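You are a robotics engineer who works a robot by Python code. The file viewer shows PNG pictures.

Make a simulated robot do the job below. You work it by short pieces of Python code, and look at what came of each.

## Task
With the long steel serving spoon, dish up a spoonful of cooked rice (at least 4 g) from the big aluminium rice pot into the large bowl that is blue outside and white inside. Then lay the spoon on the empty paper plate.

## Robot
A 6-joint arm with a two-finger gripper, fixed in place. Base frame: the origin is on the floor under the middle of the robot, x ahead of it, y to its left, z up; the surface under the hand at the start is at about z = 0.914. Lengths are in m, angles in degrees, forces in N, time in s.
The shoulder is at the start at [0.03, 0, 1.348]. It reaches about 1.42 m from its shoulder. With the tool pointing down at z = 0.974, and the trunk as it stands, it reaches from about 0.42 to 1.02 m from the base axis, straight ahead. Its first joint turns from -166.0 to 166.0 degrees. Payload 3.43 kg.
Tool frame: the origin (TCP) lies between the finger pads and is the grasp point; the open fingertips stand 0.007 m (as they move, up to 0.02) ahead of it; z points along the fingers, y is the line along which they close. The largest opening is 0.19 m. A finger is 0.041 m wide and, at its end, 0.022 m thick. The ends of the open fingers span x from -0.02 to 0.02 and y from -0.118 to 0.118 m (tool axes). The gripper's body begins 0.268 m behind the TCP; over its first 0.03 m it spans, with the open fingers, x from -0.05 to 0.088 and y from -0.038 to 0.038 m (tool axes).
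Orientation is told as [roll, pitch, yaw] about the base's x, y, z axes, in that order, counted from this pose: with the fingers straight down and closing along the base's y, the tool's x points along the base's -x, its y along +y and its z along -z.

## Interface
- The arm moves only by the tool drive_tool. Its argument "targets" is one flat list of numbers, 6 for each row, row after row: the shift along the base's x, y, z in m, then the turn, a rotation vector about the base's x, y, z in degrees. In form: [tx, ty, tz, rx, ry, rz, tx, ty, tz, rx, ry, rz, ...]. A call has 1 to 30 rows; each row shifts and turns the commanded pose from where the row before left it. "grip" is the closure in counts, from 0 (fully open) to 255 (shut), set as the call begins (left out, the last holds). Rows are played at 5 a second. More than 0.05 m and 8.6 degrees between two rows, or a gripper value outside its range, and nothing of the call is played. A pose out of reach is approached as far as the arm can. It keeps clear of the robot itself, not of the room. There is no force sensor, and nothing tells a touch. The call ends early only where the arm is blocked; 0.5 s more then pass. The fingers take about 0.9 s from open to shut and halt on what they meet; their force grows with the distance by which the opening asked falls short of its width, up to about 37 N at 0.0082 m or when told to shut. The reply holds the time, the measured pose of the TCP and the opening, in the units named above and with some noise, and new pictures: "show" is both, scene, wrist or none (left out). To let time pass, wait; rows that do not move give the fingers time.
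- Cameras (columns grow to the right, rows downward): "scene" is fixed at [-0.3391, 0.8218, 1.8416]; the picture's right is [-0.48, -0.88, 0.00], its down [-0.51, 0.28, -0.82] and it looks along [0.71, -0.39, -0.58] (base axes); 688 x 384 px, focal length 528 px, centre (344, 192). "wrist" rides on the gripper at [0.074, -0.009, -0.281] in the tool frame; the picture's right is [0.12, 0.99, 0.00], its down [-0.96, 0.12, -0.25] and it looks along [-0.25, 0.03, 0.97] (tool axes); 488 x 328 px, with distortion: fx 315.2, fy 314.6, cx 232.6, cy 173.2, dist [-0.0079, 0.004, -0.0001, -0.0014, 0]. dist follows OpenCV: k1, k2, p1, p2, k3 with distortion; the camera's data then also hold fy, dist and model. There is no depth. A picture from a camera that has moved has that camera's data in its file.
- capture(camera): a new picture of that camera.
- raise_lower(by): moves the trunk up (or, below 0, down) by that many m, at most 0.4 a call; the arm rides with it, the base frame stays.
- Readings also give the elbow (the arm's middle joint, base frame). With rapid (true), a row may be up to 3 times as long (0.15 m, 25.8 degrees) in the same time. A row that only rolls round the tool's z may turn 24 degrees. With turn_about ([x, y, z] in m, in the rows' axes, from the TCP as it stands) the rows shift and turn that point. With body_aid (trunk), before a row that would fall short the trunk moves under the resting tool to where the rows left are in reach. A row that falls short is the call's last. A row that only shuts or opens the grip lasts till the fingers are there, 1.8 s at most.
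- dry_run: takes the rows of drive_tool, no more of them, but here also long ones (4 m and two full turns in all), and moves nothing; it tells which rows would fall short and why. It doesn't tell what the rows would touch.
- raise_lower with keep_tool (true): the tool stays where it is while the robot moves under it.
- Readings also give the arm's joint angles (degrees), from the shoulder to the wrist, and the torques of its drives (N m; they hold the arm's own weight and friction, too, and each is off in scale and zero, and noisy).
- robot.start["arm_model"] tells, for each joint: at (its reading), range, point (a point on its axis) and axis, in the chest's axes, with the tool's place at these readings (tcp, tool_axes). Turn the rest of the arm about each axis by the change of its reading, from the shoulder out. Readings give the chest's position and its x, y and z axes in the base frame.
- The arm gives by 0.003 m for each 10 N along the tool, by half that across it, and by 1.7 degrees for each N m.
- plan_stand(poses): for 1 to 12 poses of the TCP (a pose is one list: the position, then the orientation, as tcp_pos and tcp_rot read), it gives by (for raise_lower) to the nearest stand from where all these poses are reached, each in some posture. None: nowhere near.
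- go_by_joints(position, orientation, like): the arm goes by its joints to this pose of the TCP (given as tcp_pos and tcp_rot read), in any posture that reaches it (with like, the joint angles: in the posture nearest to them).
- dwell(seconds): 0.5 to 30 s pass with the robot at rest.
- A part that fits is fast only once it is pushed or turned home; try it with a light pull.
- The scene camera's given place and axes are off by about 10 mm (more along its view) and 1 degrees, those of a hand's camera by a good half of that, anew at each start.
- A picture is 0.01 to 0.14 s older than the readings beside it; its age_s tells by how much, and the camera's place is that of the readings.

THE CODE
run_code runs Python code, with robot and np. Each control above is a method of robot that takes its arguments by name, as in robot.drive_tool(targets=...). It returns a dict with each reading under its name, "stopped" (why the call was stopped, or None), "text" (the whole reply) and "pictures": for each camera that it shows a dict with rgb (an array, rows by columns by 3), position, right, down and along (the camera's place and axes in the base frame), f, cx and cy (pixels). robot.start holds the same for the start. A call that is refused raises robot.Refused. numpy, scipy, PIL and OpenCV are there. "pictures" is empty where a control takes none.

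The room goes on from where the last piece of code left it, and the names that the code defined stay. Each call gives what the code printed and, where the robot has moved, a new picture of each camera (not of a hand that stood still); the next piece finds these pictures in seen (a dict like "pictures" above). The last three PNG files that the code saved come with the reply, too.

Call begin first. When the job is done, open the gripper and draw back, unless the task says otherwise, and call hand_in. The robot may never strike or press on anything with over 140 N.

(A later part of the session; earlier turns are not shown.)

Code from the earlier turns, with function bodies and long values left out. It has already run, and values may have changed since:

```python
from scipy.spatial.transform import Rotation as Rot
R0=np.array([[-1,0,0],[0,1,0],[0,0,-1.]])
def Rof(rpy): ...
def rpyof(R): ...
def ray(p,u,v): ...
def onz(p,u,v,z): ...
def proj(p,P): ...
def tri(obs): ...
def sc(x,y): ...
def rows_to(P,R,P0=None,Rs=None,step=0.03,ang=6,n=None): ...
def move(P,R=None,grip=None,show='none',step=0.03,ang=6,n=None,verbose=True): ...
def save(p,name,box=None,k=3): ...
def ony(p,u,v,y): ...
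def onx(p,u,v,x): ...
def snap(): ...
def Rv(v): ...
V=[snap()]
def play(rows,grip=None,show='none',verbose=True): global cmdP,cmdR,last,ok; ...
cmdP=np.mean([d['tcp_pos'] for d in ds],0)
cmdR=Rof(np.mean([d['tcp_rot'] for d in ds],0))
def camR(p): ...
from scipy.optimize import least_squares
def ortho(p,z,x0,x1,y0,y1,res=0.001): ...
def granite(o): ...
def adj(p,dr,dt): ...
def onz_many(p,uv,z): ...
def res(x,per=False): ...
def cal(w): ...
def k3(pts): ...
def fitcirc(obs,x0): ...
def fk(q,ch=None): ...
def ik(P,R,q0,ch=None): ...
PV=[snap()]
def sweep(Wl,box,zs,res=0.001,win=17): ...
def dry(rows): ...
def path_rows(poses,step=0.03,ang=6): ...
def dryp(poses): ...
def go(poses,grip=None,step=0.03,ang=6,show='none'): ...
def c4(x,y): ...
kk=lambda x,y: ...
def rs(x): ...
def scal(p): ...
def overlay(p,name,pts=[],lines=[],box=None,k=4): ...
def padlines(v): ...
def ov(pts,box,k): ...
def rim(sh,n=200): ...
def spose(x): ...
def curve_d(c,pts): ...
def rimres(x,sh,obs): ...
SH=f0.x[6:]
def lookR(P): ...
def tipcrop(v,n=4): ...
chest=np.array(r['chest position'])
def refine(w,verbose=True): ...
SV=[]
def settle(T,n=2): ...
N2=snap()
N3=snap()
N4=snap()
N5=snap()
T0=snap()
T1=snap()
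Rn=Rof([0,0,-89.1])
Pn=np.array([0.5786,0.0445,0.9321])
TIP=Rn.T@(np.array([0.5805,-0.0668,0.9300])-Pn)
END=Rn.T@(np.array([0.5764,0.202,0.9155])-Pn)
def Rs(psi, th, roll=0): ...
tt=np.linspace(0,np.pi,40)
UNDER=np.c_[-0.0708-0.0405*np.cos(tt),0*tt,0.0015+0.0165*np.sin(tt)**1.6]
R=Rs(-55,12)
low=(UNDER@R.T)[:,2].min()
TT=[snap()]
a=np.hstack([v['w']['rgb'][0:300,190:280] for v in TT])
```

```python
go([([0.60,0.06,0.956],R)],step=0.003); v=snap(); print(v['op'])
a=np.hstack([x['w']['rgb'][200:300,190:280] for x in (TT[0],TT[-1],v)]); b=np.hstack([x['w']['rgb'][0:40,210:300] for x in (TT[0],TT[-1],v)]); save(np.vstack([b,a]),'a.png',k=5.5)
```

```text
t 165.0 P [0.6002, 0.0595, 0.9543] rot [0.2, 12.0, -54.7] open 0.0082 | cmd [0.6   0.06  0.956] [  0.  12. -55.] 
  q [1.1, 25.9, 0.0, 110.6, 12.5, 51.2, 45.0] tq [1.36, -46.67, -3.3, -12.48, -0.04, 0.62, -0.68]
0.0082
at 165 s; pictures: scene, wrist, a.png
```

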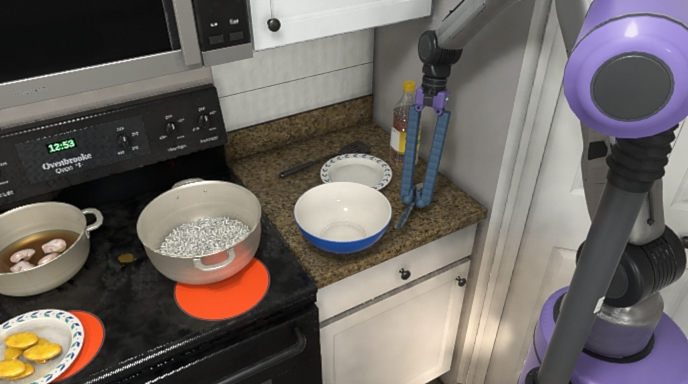

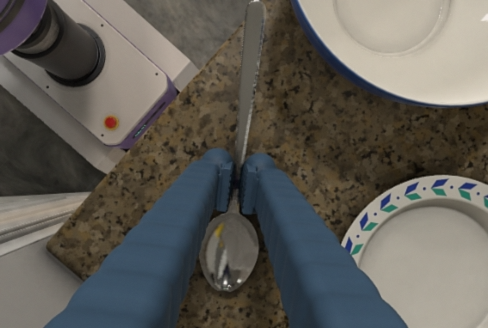

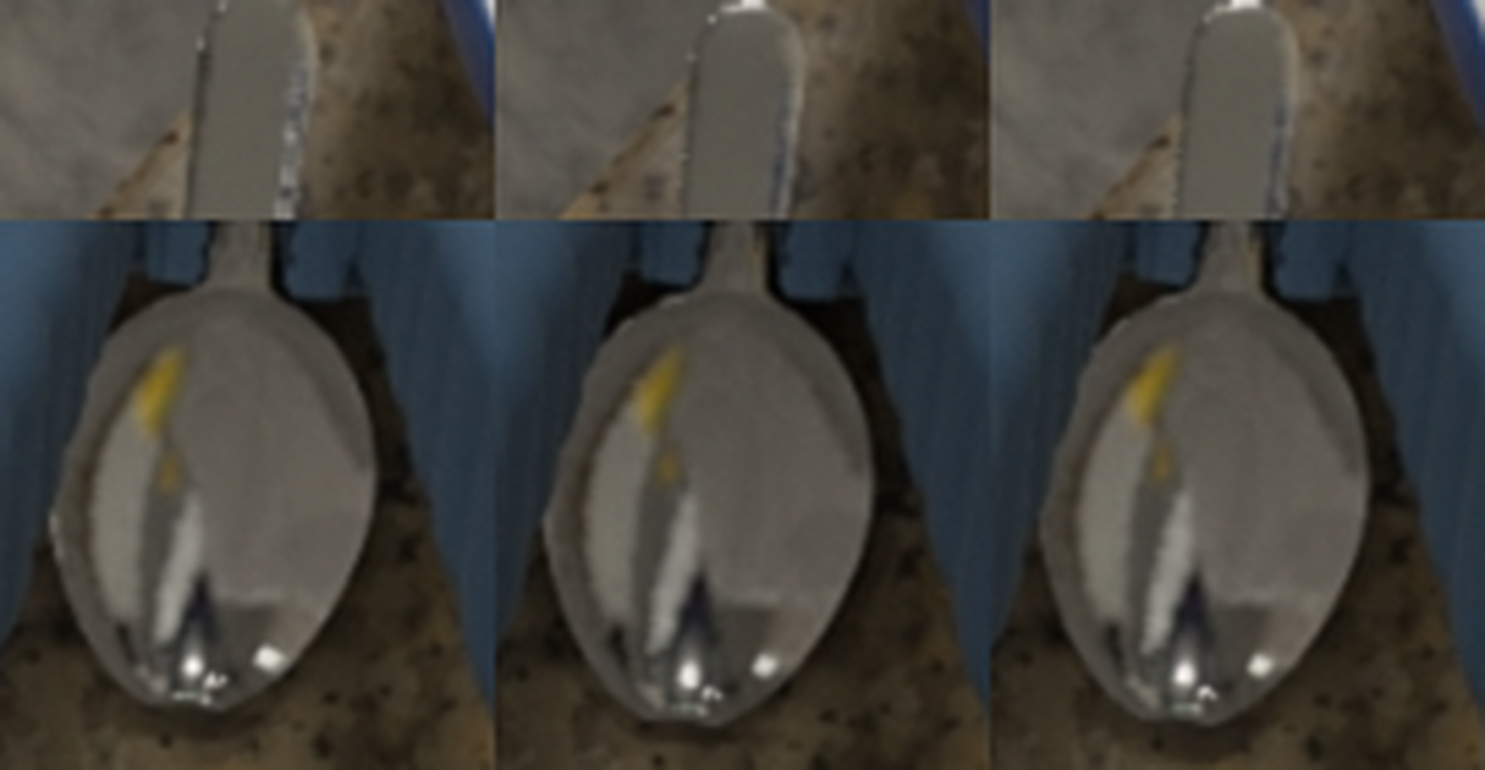

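```python
hx=np.array([-0.03,-0.02,0.0,0.02,0.04,0.06,0.08,0.10,0.12,0.1575]); hz=np.array([0,-0.002,-0.001,0.001,0.0035,0.0065,0.010,0.0135,0.0165,0.018])
hxx=np.linspace(-0.03,0.1575,60); HANDLE0=np.c_[hxx,0*hxx,np.interp(hxx,hx,hz)]
TIP0=TIP.copy(); UNDER0=UNDER.copy()
def setpivot(deg): # + = tip down, in the tool frame
    global TIP,UNDER,HANDLE,PIV
    PIV=deg; M=Rv([0,deg,0]); TIP=M@TIP0; UNDER=UNDER0@M.T; HANDLE=HANDLE0@M.T
setpivot(-1.6); print(TIP)
C=np.array([0.714,0.632])
def pot_pose(s_,th,low,psi=-105,lat=0.03):
    d=np.array([np.cos(np.radians(psi)),np.sin(np.radians(psi))]); l=np.array([d[1],-d[0]])
    R=Rs(psi,th-PIV); xy=C+d*s_+l*lat-(R@TIP)[:2]
    return np.r_[xy,low-(UNDER@R.T)[:,2].min()],R
FING=np.array([[a,b,c] for a in (-.026,.026) for b in (-.045,0,.045) for c in np.linspace(-.27,.018,30)])
def clear(P,R,c=C,r=0.1445,z=1.041):
    f=lambda Q:np.hypot(np.hypot(Q[:,0]-c[0],Q[:,1]-c[1])-r,Q[:,2]-z).min()
    return f(P+HANDLE@R.T),f(P+FING@R.T),f(P+UNDER@R.T)
plan=[(-0.01,50,1.08),(-0.005,51,0.95),(0.0,50,0.924),(0.04,44,0.923),(0.085,37,0.924),(0.09,30,0.95),(0.09,18,0.99),(0.07,6,1.065)]
for ch in (chest,chest+[0,0,0.2]):
  q=np.array([-40,30,0,90,0,60,140.])
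  for p in plan:
    P,R=pot_pose(*p); q,e=ik(P,R,q,ch); print(p,P.round(3),'clr',np.round(clear(P,R),3),'wrist',(P-0.415*R[:,2]).round(3),q.round(0),round(e,3))
B=np.array([0.5928,0.3005])
def bowl_pose(s_,th,low,psi=-100,roll=0,lat=0):
    d=np.array([np.cos(np.radians(psi)),np.sin(np.radians(psi))]); l=np.array([d[1],-d[0]])
    R=Rs(psi,th-PIV,roll); xy=B+d*s_+l*lat-(R@TIP)[:2]
    return np.r_[xy,low-(UNDER@R.T)[:,2].min()],R
for ch in (chest,chest+[0,0,0.2]):
  q=np.array([-30,20,0,110,0,60,130.])
  for p in [(0.02,5,1.065),(0.01,25,1.0),(0.0,45,0.96),(-0.02,60,0.95),(-0.03,75,0.95),(-0.04,90,0.95)]:
    P,R=bowl_pose(*p); q,e=ik(P,R,q,ch); print(p,P.round(3),'clr',np.round(clear(P,R,B,.123,1.009),3),'wrist',(P-0.415*R[:,2]).round(3),q.round(0),round(e,3))
```

```text
[-0.1113  0.0002 -0.001 ]
(-0.01, 50, 1.08) [0.706 0.717 1.166] clr [0.128 0.101 0.106] wrist [0.621 0.403 1.424] [-34.  31.   0.  92.  68.  33.  87.] 0.0
(-0.005, 51, 0.95) [0.704 0.711 1.038] clr [0.045 0.018 0.086] wrist [0.619 0.392 1.29 ] [-34.  37.   0. 100.  93.  32.  59.] 0.0
(0.0, 50, 0.924) [0.703 0.707 1.01 ] clr [0.026 0.029 0.101] wrist [0.619 0.393 1.268] [-34.  39.   0. 100.  95.  31.  56.] 0.0
(0.04, 44, 0.923) [0.695 0.677 1.002] clr [0.029 0.052 0.125] wrist [0.618 0.391 1.292] [-34.  37.   0. 100.  80.  29.  70.] 0.0
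(0.085, 37, 0.924) [0.686 0.642 0.993] clr [0.028 0.037 0.127] wrist [0.619 0.392 1.318] [-34.  36.   0.  99.  61.  28.  88.] 0.0
(0.09, 30, 0.95) [0.686 0.645 1.009] clr [0.023 0.054 0.101] wrist [0.63  0.435 1.363] [-36.  36.   0.  91.  37.  33. 113.] 0.0
(0.09, 18, 0.99) [0.689 0.655 1.032] clr [0.014 0.059 0.067] wrist [0.653 0.52  1.423] [-40.  40.   0.  74.  14.  51. 137.] 0.0
(0.07, 6, 1.065) [0.695 0.679 1.091] clr [0.047 0.055 0.077] wrist [0.681 0.626 1.502] [-44.  51.   0.  41.   4.  81. 148.] 0.0
(-0.01, 50, 1.08) [0.706 0.717 1.166] clr [0.128 0.101 0.106] wrist [0.621 0.403 1.424] [-34.  43.   0. 100. 101.  31.  50.] 0.0
(-0.005, 51, 0.95) [0.704 0.711 1.038] clr [0.045 0.018 0.086] wrist [0.619 0.392 1.29 ] [-34.  53.   0. 102. 118.  36.  29.] 0.0
(0.0, 50, 0.924) [0.703 0.707 1.01 ] clr [0.026 0.029 0.101] wrist [0.619 0.393 1.268] [-34.  55.   0. 101. 119.  36.  27.] 0.0
(0.04, 44, 0.923) [0.695 0.677 1.002] clr [0.029 0.052 0.125] wrist [0.618 0.391 1.292] [-34.  53.   0. 102. 111.  30.  34.] 0.0
(0.085, 37, 0.924) [0.686 0.642 0.993] clr [0.028 0.037 0.127] wrist [0.619 0.392 1.318] [-34.  50.   0. 102.  97.  25.  47.] 0.0
(0.09, 30, 0.95) [0.686 0.645 1.009] clr [0.023 0.054 0.101] wrist [0.63  0.435 1.363] [-36.  49.   0.  96.  65.  21.  81.] 0.0
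(0.09, 18, 0.99) [0.689 0.655 1.032] clr [0.014 0.059 0.067] wrist [0.653 0.52  1.423] [-40.  50.   0.  83.  21.  33. 129.] 0.0
(0.07, 6, 1.065) [0.695 0.679 1.091] clr [0.047 0.055 0.077] wrist [0.681 0.626 1.502] [-44.  55.   0.  59.   5.  59. 147.] 0.0
(0.02, 5, 1.065) [0.608 0.39  1.089] clr [0.081 0.066 0.097] wrist [0.6   0.343 1.502] [-31.  23.   0.  94.   6.  59. 128.] 0.0
(0.01, 25, 1.0) [0.608 0.389 1.052] clr [0.053 0.039 0.066] wrist [0.576 0.206 1.423] [-21.  19.   0. 112.  36.  40.  94.] 0.0
(0.0, 45, 0.96) [0.606 0.377 1.04 ] clr [0.054 0.038 0.066] wrist [0.554 0.08  1.325] [ -9.  22.   0. 125.  75.  45.  47.] 0.0
(-0.02, 60, 0.95) [0.605 0.373 1.047] clr [0.063 0.034 0.061] wrist [0.542 0.014 1.245] [ -1.  29.   0. 130.  89.  60.  25.] 0.0
(-0.03, 75, 0.95) [0.603 0.356 1.058] clr [0.077 0.046 0.065] wrist [ 0.532 -0.041  1.154] [  5.  38.   0. 132.  93.  76.  10.] 0.0
(-0.04, 90, 0.95) [0.599 0.338 1.061] clr [0.088 0.022 0.068] wrist [ 0.527 -0.071  1.05 ] [  8.  50.   0. 131.  92.  92.  -1.] 0.0
(0.02, 5, 1.065) [0.608 0.39  1.089] clr [0.081 0.066 0.097] wrist [0.6   0.343 1.502] [-31.  34.   0. 106.   8.  36. 124.] 0.0
(0.01, 25, 1.0) [0.608 0.389 1.052] clr [0.053 0.039 0.066] wrist [0.576 0.206 1.423] [-21.  35.   0. 120.  66.  25.  60.] 0.0
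(0.0, 45, 0.96) [0.606 0.377 1.04 ] clr [0.054 0.038 0.066] wrist [0.554 0.08  1.325] [ -9.  42.   0. 129. 100.  44.  13.] 0.0
(-0.02, 60, 0.95) [0.605 0.373 1.047] clr [0.063 0.034 0.061] wrist [0.542 0.014 1.245] [ -1.  51.   0. 130. 102.  62.  -0.] 0.0
(-0.03, 75, 0.95) [0.603 0.356 1.058] clr [0.077 0.046 0.065] wrist [ 0.532 -0.041  1.154] [  5.  61.   0. 127.  97.  77.  -8.] 0.0
(-0.04, 90, 0.95) [0.599 0.338 1.061] clr [0.088 0.022 0.068] wrist [ 0.527 -0.071  1.05 ] [  8.  72.   0. 121.  91.  92. -13.] 0.0
at 165 s; pictures: none, as the robot has not moved
```

```python
go([([0.595,0.04,0.96],Rs(-55,5)),([0.595,0.04,1.11],Rs(-55,5)),([0.60,0.25,1.15],Rs(-95,5)),([0.64,0.55,1.17],Rs(-105,25)),pot_pose(-0.005,50,1.07)],step=0.025,ang=5)
H0=snap()
go([pot_pose(-0.003,50,0.955)],step=0.015)
H1=snap(); print(H1['op'])
def spoonlines(v): return [v['P']+HANDLE@v['R'].T,v['P']+UNDER@v['R'].T]
overlay(scal(H1['s']),'b.png',lines=spoonlines(H1),box=(110,110,310,300),k=5)
save(H1['w'],'a.png')
```

```text
t 174.5 P [0.7059, 0.7116, 1.1543] rot [0.0, 51.5, -104.9] open 0.0082 | cmd [0.7043 0.7122 1.1564] [  -0.    51.6 -105. ] 
  q [-34.0, 30.8, 0.0, 93.0, 69.9, 33.2, 85.1] tq [1.48, -56.03, -2.62, -13.91, 0.36, 0.27, -0.66]
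t 176.9 P [0.7049, 0.7114, 1.0393] rot [0.0, 51.7, -104.8] open 0.0082 | cmd [0.7038 0.7103 1.0414] [  -0.    51.6 -105. ] 
  q [-33.9, 37.1, 0.0, 98.8, 89.1, 31.1, 62.4] tq [0.53, -60.05, -4.71, -13.75, 0.21, 0.85, -0.76]
0.0082
at 177 s; pictures: scene, wrist, b.png, a.png
```

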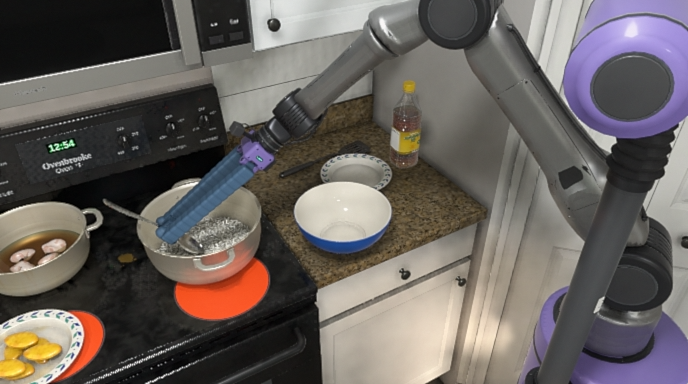

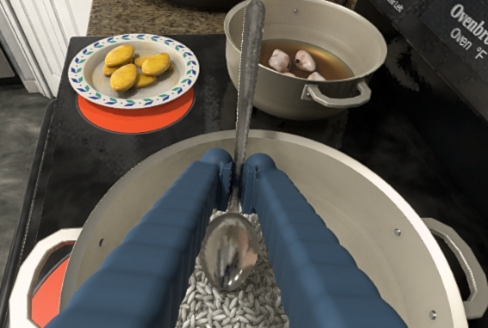

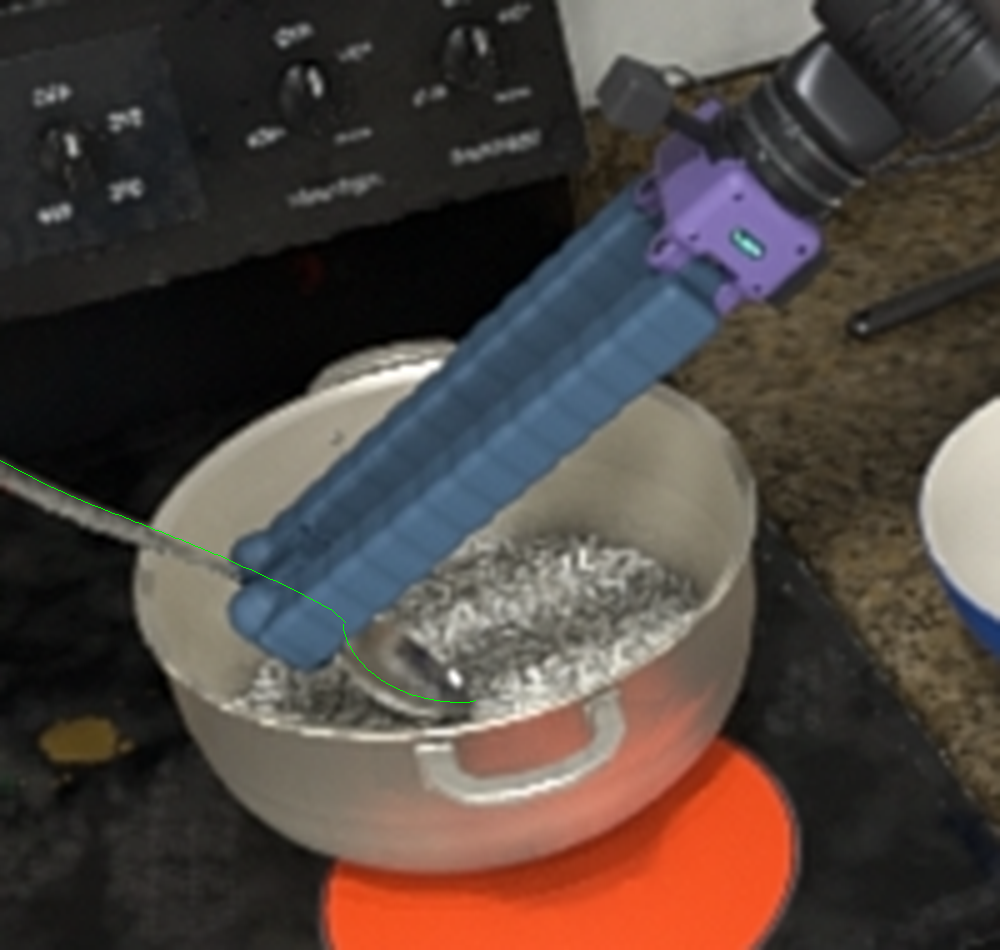

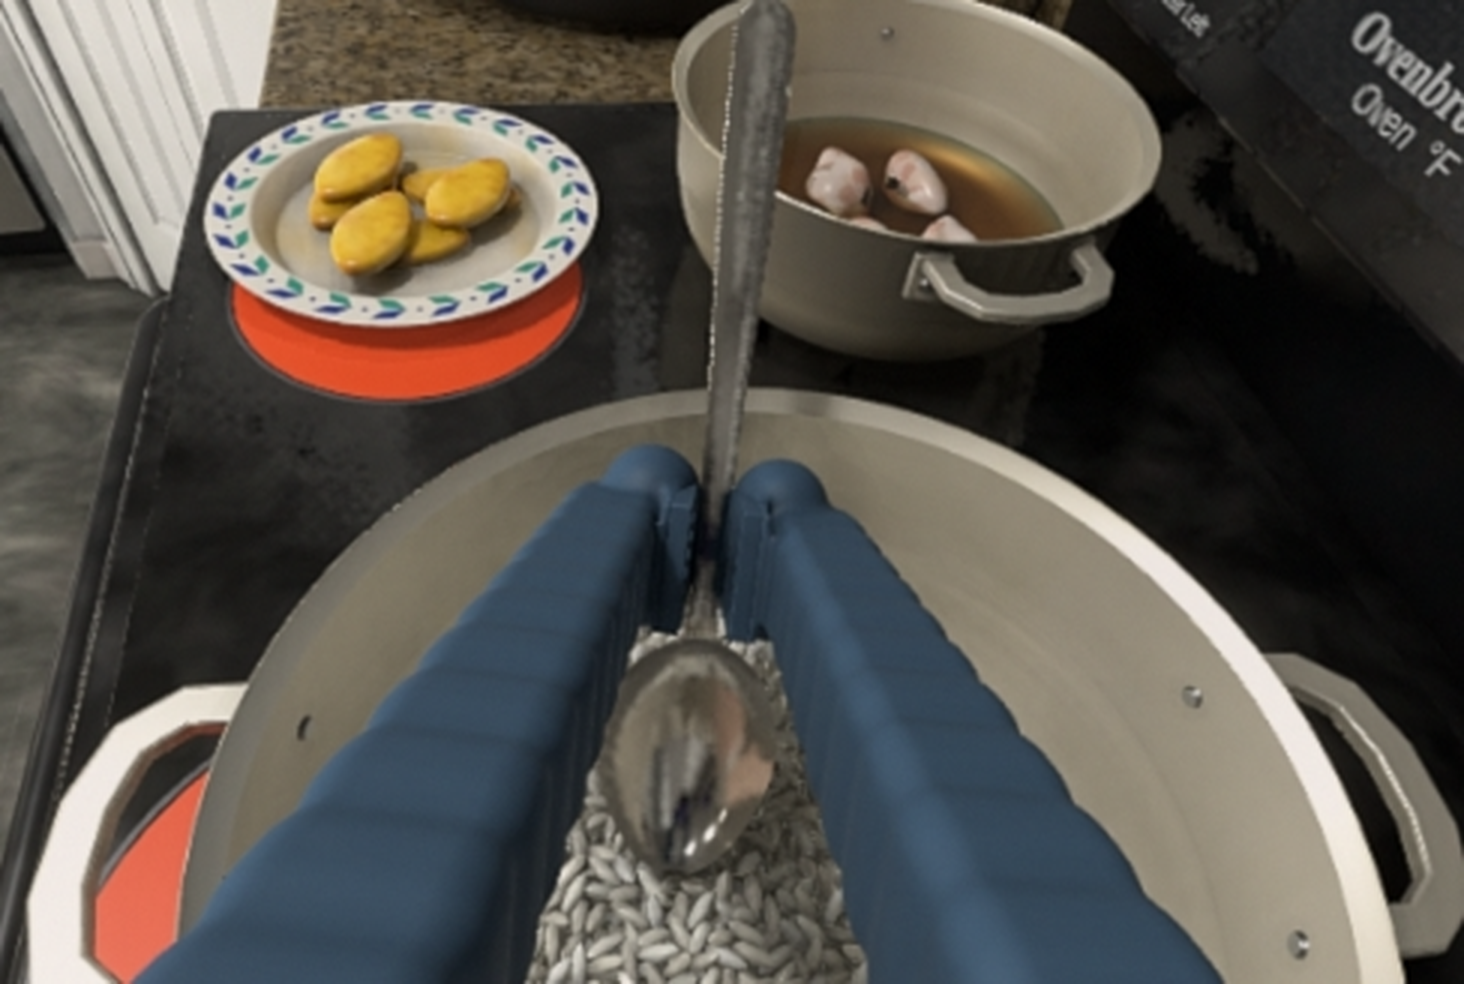

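```python
def strip(vs,name='a.png',k=3.4):
    save(np.hstack([v['w']['rgb'][0:328,185:285] for v in vs]),name,k=k)
K=[H1]
go([pot_pose(0.004,49,0.936)],step=0.005); K.append(snap())
go([pot_pose(0.015,47.5,0.9275)],step=0.004); K.append(snap())
go([pot_pose(0.035,44.5,0.9265)],step=0.004); K.append(snap())
print([v['op'] for v in K]); strip(K); save(K[-1]['s'],'b.png',(110,140,290,300),5)
```

```text
t 178.8 P [0.7016, 0.7045, 1.0202] rot [0.6, 50.8, -104.4] open 0.0078 | cmd [0.7023 0.705  1.0212] [  -0.    50.6 -105. ] 
  q [-33.8, 37.8, 0.0, 100.1, 91.2, 30.6, 59.3] tq [0.79, -57.21, -4.02, -12.91, -0.02, 0.94, -0.72]
t 181.8 P [0.7001, 0.6959, 1.0102] rot [0.6, 49.0, -104.3] open 0.0074 | cmd [0.7001 0.6965 1.0108] [  -0.    49.1 -105. ] 
  q [-33.8, 37.9, 0.0, 100.2, 88.6, 29.7, 61.4] tq [0.56, -57.84, -4.95, -13.33, 0.0, 0.92, -0.84]
t 185.0 P [0.6957, 0.6806, 1.0053] rot [-0.1, 46.0, -104.9] open 0.0068 | cmd [0.696  0.6813 1.006 ] [  -0.    46.1 -105. ] 
  q [-33.6, 37.2, 0.0, 99.4, 80.0, 29.0, 69.8] tq [2.05, -60.01, -3.82, -13.79, 0.26, 0.76, -0.51]
[0.0082, 0.0074, 0.0074, 0.0068]
at 187 s; pictures: scene, wrist, a.png, b.png
```

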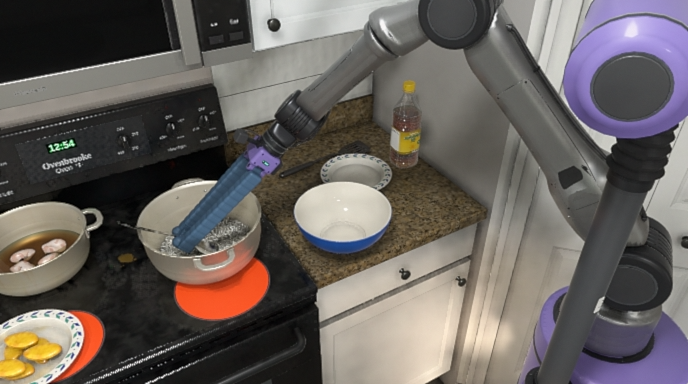

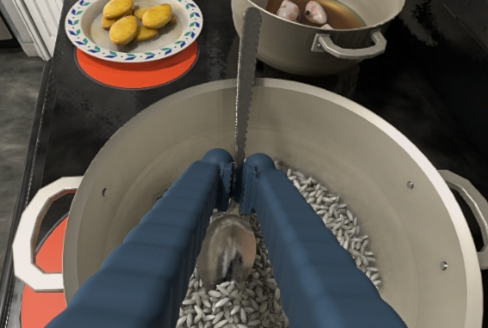

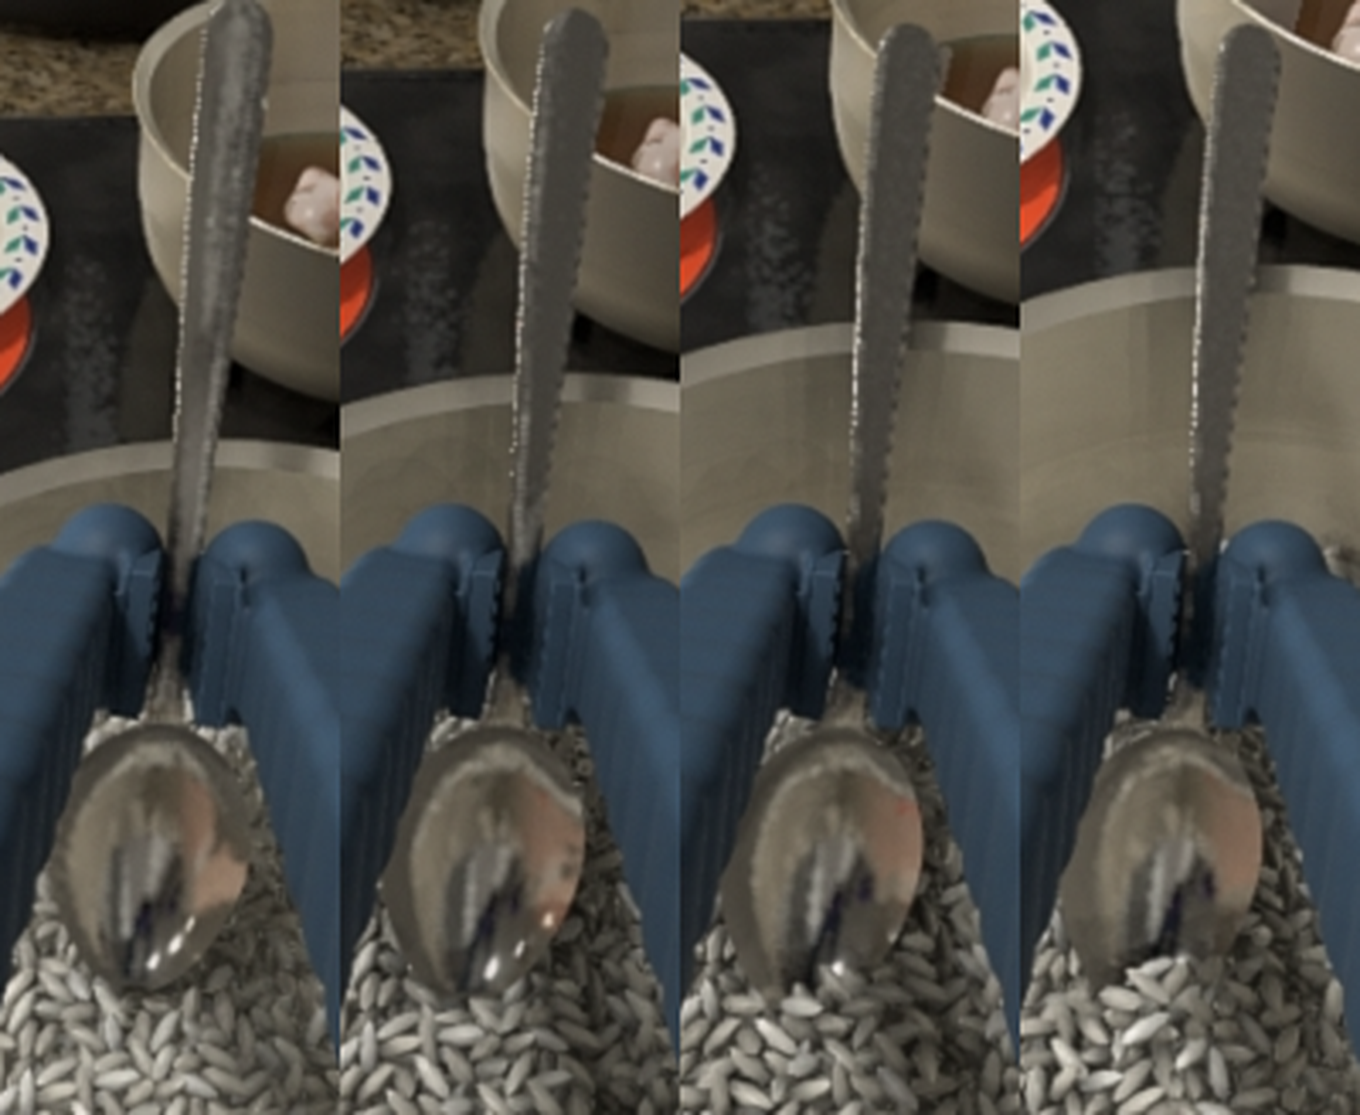

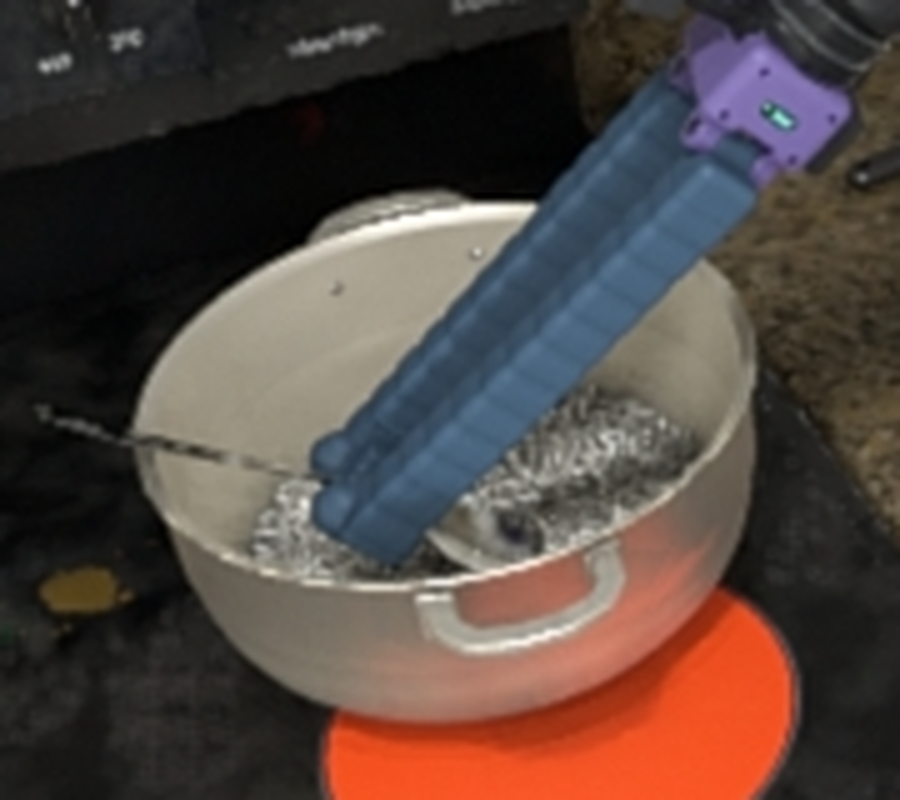

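```python
def avg(cam,n=4):
    ps=[robot.capture(camera=cam)['pictures'][cam] for _ in range(n)]
    p=dict(ps[0]); p['rgb']=np.mean([q['rgb'].astype(float) for q in ps],0).round().astype(np.uint8); return p
def bright(im,g=0.65): return (255*(im/255.)**g).astype(np.uint8)
wa=avg('wrist'); sa=avg('scene'); print(robot.dwell(seconds=0.5)['opening'])
save(np.hstack([bright(H1['w']['rgb'][140:310,185:285]),bright(wa['rgb'][140:310,185:285])]),'a.png',k=7)
save(bright(sa['rgb'][205:265,110:230]),'b.png',k=12)
v=K[-1]
X,e=tri([(cal(wa),252.3,7.2),(scal(sa),117.5,221.5)]); print('end',X,e,v['R'].T@(X-v['P']))
```

```text
0.0068
end [0.7247 0.8125 1.0887] [0.0017700087845782086, 0.0017700087845781457] [ 0.1539 -0.0053  0.0392]
at 193 s; pictures: scene, wrist, a.png, b.png
```

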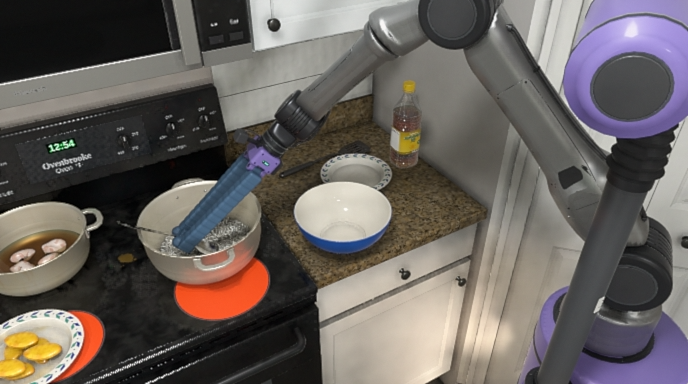

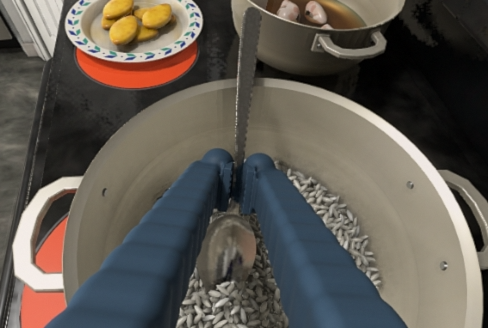

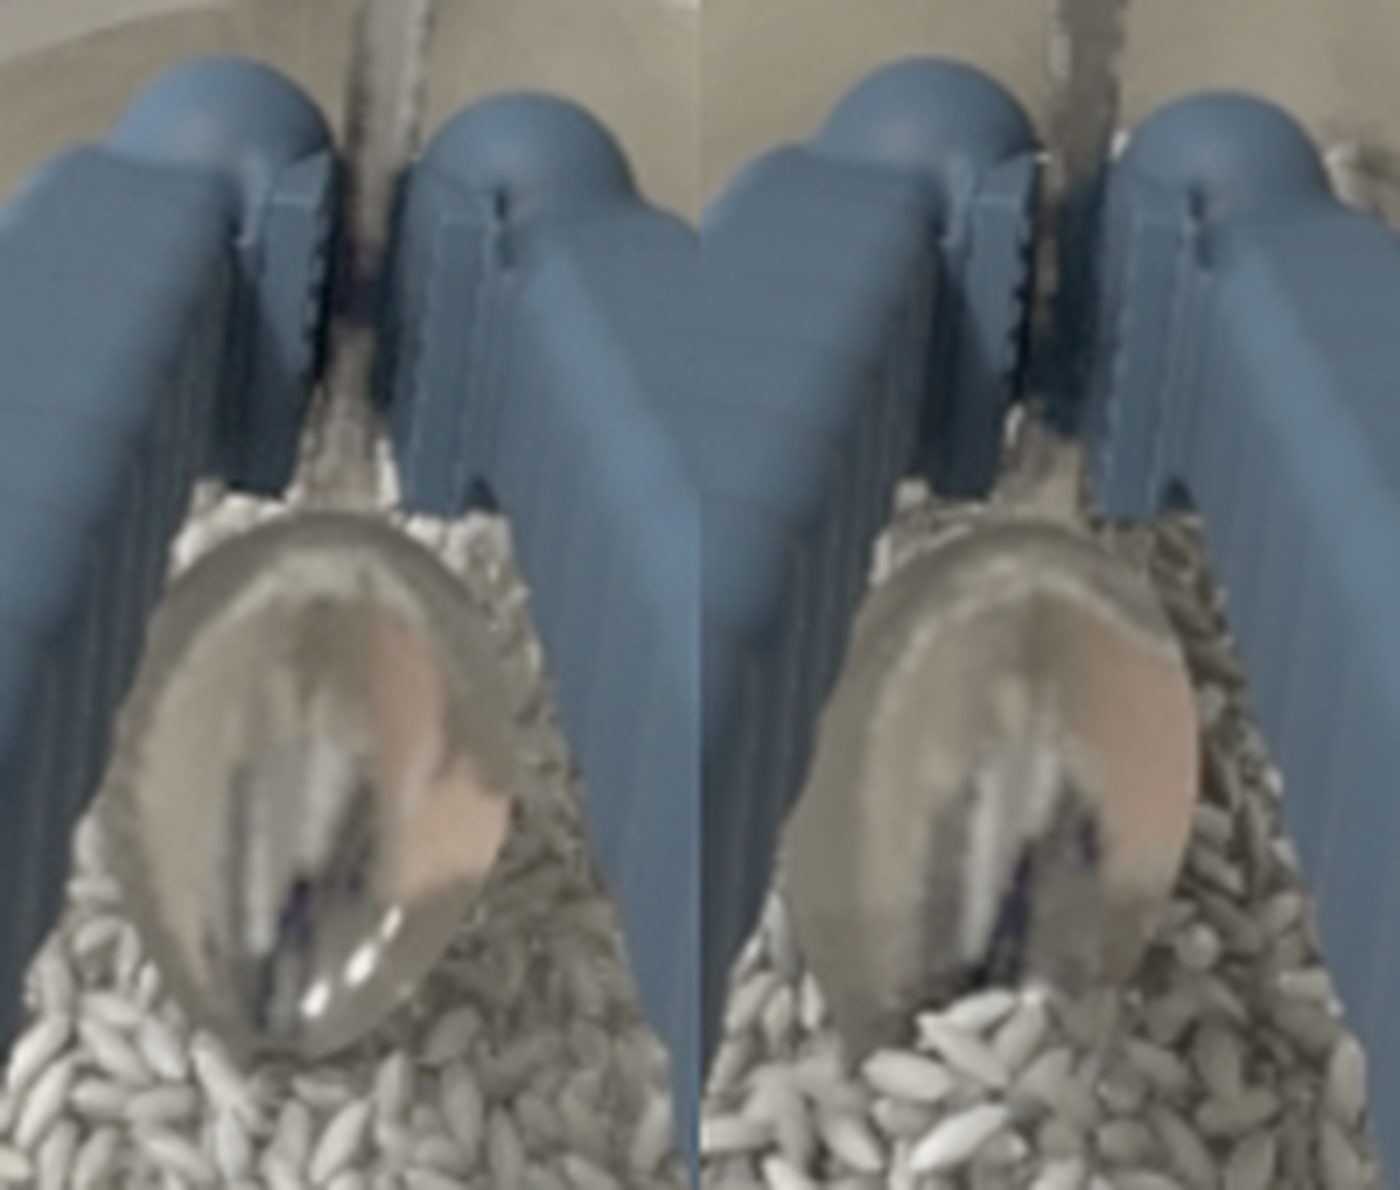

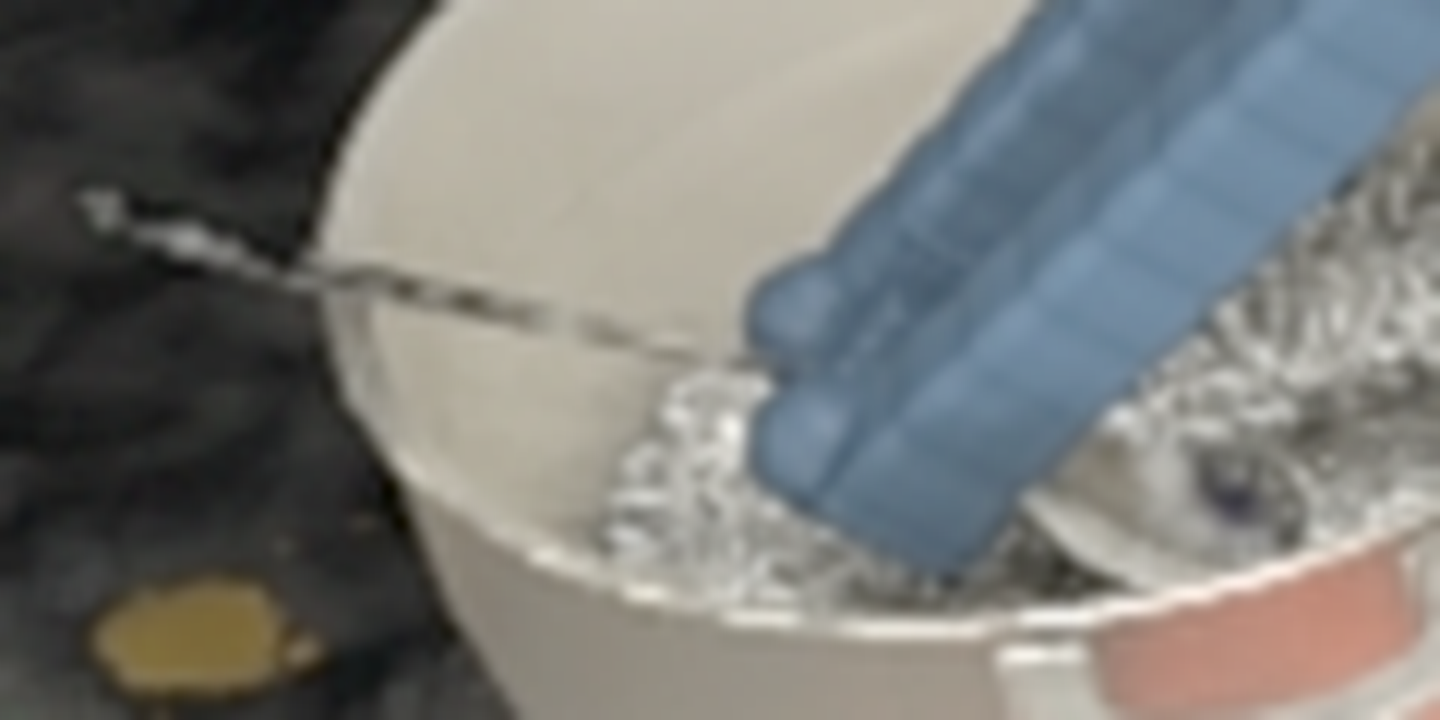

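```python
# wrist camera in the tool frame (calibrated), averaged over the views
allv=V+PV+SV+TT+K
camp=np.mean([v['R'].T@(cal(v['w'])['position']-v['P']) for v in allv],0)
camr=Rot.from_matrix([v['R'].T@camR(cal(v['w'])) for v in allv]).mean().as_matrix()
WT=dict(wa); WT['position']=camp; WT['right'],WT['down'],WT['along']=camr.T
print(camp)
def spoonfit(pts,neck,endpx,x0=None):
    # x: shift(3, mm), rotation about tool x (roll), y (pivot), z
    c0=np.array([-0.0708,0.0002,0.0015]); Rb=Rv([0,0,180])
    def geo(x):
        M=Rot.from_euler('ZYX',[x[5],x[4],x[3]],degrees=True).as_matrix()
        return lambda Q:np.atleast_2d(Q)@M.T+x[:3]/1000
    Q0=c0+rim(SH)@Rb.T
    def r_(x):
        g=geo(x); e=curve_d(proj(WT,g(Q0)),np.array(pts))
        if neck is not None: e+=list(proj(WT,g(c0+[SH[0],0,0]))[0]-neck)
        if endpx is not None: e+=list(proj(WT,g(END))[0]-endpx)
        return np.r_[e,x[:3]/np.array([2,1,2])*0.5]
    f=least_squares(r_,np.zeros(6) if x0 is None else x0,diff_step=None); return f.x,f.fun.std()
b7=(185,140)
print(spoonfit(ov([(345,512),(450,560),(500,640),(520,740),(505,840),(460,940),(390,1020),(300,1058),(200,1010),(135,900),(105,800),(160,600),(230,535)],b7,7),ov([(345,512)],b7,7)[0],(255.3,-0.5)))
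print(spoonfit(ov([(x-700,y) for x,y in [(1035,520),(1140,575),(1185,670),(1199,760),(1187,850),(1150,940),(783,850),(800,950),(835,1030),(935,540)]],b7,7),ov([(340,520)],b7,7)[0],(252.3,7.2)))
save(np.hstack([bright(x['w']['rgb'][0:80,225:275]) for x in K]),'a.png',k=8)
```

```text
[ 0.0753 -0.0097 -0.2746]
(array([ 0.4851, -0.285 ,  1.0068, -0.6284, -1.837 , -1.1038]), np.float64(0.46891559936428723))
(array([ 2.1131, -0.2347, -2.5518, 18.7862, -9.3147,  0.3792]), np.float64(0.5852523111393705))
at 193 s; pictures: a.png
```

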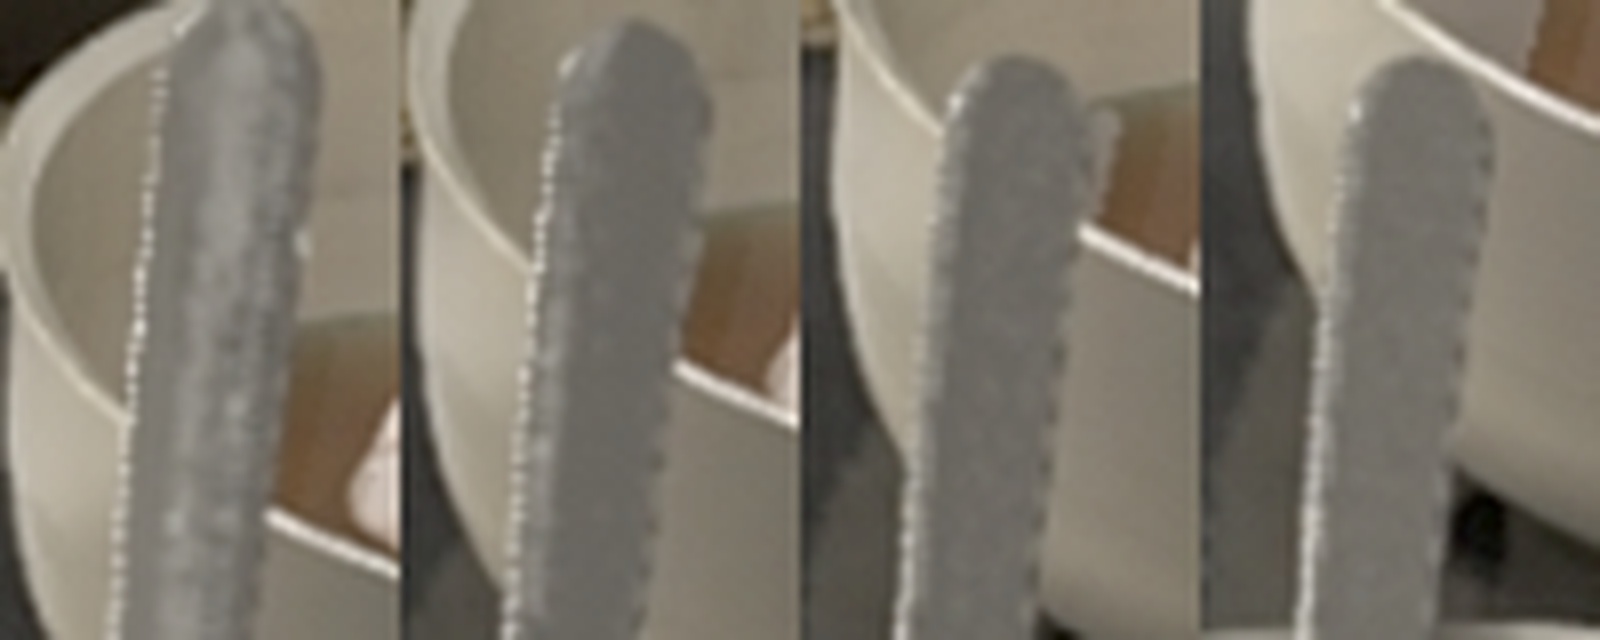

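```python
def setgrip(x):
    global GM,GT,TIP,UNDER,HANDLE
    GM=Rot.from_euler('ZYX',[x[5],x[4],x[3]],degrees=True).as_matrix(); GT=np.array(x[:3])/1000
    TIP=GM@TIP0+GT; UNDER=UNDER0@GM.T+GT; HANDLE=HANDLE0@GM.T+GT
setgrip([2.1,-0.2,-2.5,18.8,-9.3,0.4])
def sp_pose(c,s_,th,low,psi,lat,roll=0):
    d=np.array([np.cos(np.radians(psi)),np.sin(np.radians(psi))]); l=np.array([d[1],-d[0]])
    R=Rs(psi,th,roll)@GM.T; xy=c+d*s_+l*lat-(R@TIP)[:2]
    return np.r_[xy,low-(UNDER@R.T)[:,2].min()],R
def pot_pose(s_,th,low,psi=-105,lat=0.03,roll=0): return sp_pose(C,s_,th,low,psi,lat,roll)
def where(P,R,c=C):
    e=Rot.from_matrix(R@GM@R0.T).as_euler('ZYX',degrees=True); d=np.array([np.cos(np.radians(e[0])),np.sin(np.radians(e[0]))]); l=np.array([d[1],-d[0]])
    t=P+R@TIP; return dict(s=round(float((t[:2]-c)@d),4),lat=round(float((t[:2]-c)@l),4),tipz=round(float(t[2]),4),low=round(float((P+UNDER@R.T)[:,2].min()),4),psi_th_roll=e.round(1))
print(where(K[-1]['P'],K[-1]['R']),clear(K[-1]['P'],K[-1]['R']))
q=np.array(K[-1]['q'])
for p in [(0.045,36,0.958),(0.05,33,0.945),(0.05,31,0.94),(0.05,30,0.938)]:
    P,R=pot_pose(*p); q,e=ik(P,R,q); print(p,P.round(3),'clr',np.round(clear(P,R),4),'wrist',(P-0.415*R[:,2]).round(3),q.round(0))
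```

```text
{'s': 0.0465, 'lat': 0.0316, 'tipz': 0.9403, 'low': 0.9399, 'psi_th_roll': array([-105.3,   36.7,  -19.2])} (np.float64(0.01991391621384867), np.float64(0.049293792560568275), np.float64(0.11993411237010462))
(0.045, 36, 0.958) [0.697 0.682 1.023] clr [0.033  0.0399 0.1135] wrist [0.497 0.444 1.297] [-44.  32.   0. 110. 155.  11.  -0.]
(0.05, 33, 0.945) [0.697 0.68  1.005] clr [0.013  0.0322 0.1205] wrist [0.5   0.456 1.294] [-44.  33.   0. 108. 155.   8.  -1.]
(0.05, 31, 0.94) [0.697 0.682 0.998] clr [0.0014 0.0308 0.1229] wrist [0.503 0.468 1.295] [-45.  34.   0. 106. 153.   5.   1.]
(0.05, 30, 0.938) [0.698 0.683 0.994] clr [0.0042 0.0302 0.124 ] wrist [0.505 0.474 1.296] [-45.  34.   0. 105. 150.   3.   4.]
at 193 s; pictures: none, as the robot has not moved
```

```python
for dz in (0,-0.12):
  for psi in (-105,-97,-90):
    q=np.array(K[-1]['q']); out=[]
    for p in [(0.046,36.7,0.958,-105,0.031,-19),(0.046,36,0.958,psi,0.035,-19),(0.046,35,0.958,psi,0.035,-10),(0.045,34,0.955,psi,0.035,0),(0.05,31,0.94,psi,0.035,0)]:
        P,R=pot_pose(*p); q,e=ik(P,R,q,chest+[0,0,dz]); out.append(q[[0,1,4,5,6]].round(0).astype(int).tolist())
    print(dz,psi,out,(P-0.415*R[:,2]).round(3))
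```

```text
0 -105 [[-34, 36, 77, 29, 73], [-34, 36, 75, 29, 75], [-39, 33, 90, 17, 62], [-44, 33, 155, 8, -1], [-45, 34, 157, 5, -2]] [0.499 0.469 1.295]
0 -97 [[-34, 36, 77, 29, 73], [-32, 38, 69, 37, 74], [-36, 34, 81, 24, 63], [-41, 33, 119, 13, 28], [-42, 34, 111, 10, 34]] [0.523 0.441 1.295]
0 -90 [[-34, 36, 77, 29, 73], [-30, 40, 64, 43, 73], [-34, 36, 74, 31, 63], [-38, 33, 102, 19, 37], [-39, 34, 96, 16, 42]] [0.548 0.419 1.295]
-0.12 -105 [[-34, 30, 58, 34, 95], [-34, 30, 56, 34, 97], [-39, 27, 53, 21, 101], [-44, 25, 31, 7, 125], [-45, 26, 13, 9, 142]] [0.499 0.469 1.295]
-0.12 -97 [[-34, 30, 58, 34, 95], [-32, 32, 55, 43, 92], [-36, 28, 56, 29, 91], [-41, 25, 60, 14, 88], [-42, 26, 47, 13, 100]] [0.523 0.441 1.295]
-0.12 -90 [[-34, 30, 58, 34, 95], [-30, 34, 54, 50, 88], [-34, 29, 57, 36, 84], [-38, 26, 65, 21, 76], [-39, 27, 56, 20, 84]] [0.548 0.419 1.295]
at 193 s; pictures: none, as the robot has not moved
```

```python
go([(cmdP+[0,0,0.025],cmdR)],step=0.004); U0=snap(); robot.dwell(seconds=2); U1=snap(); print(U0['op'],U1['op'])
save(np.hstack([bright(x['rgb'][140:320,185:285]) for x in (wa,U1['w'])]),'a.png',k=7)
save(bright(avg('scene')['rgb'][195:265,110:240]),'b.png',k=11)
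```

```text
t 197.5 P [0.6964, 0.6822, 1.0291] rot [0.0, 46.0, -104.8] open 0.0068 | cmd [0.696  0.6813 1.031 ] [  -0.    46.1 -105. ] 
  q [-33.7, 35.6, 0.0, 98.5, 75.4, 29.5, 75.1] tq [1.82, -57.5, -4.82, -13.72, 0.1, 0.76, -0.46]
0.0068 0.0068
at 201 s; pictures: scene, wrist, a.png, b.png
```

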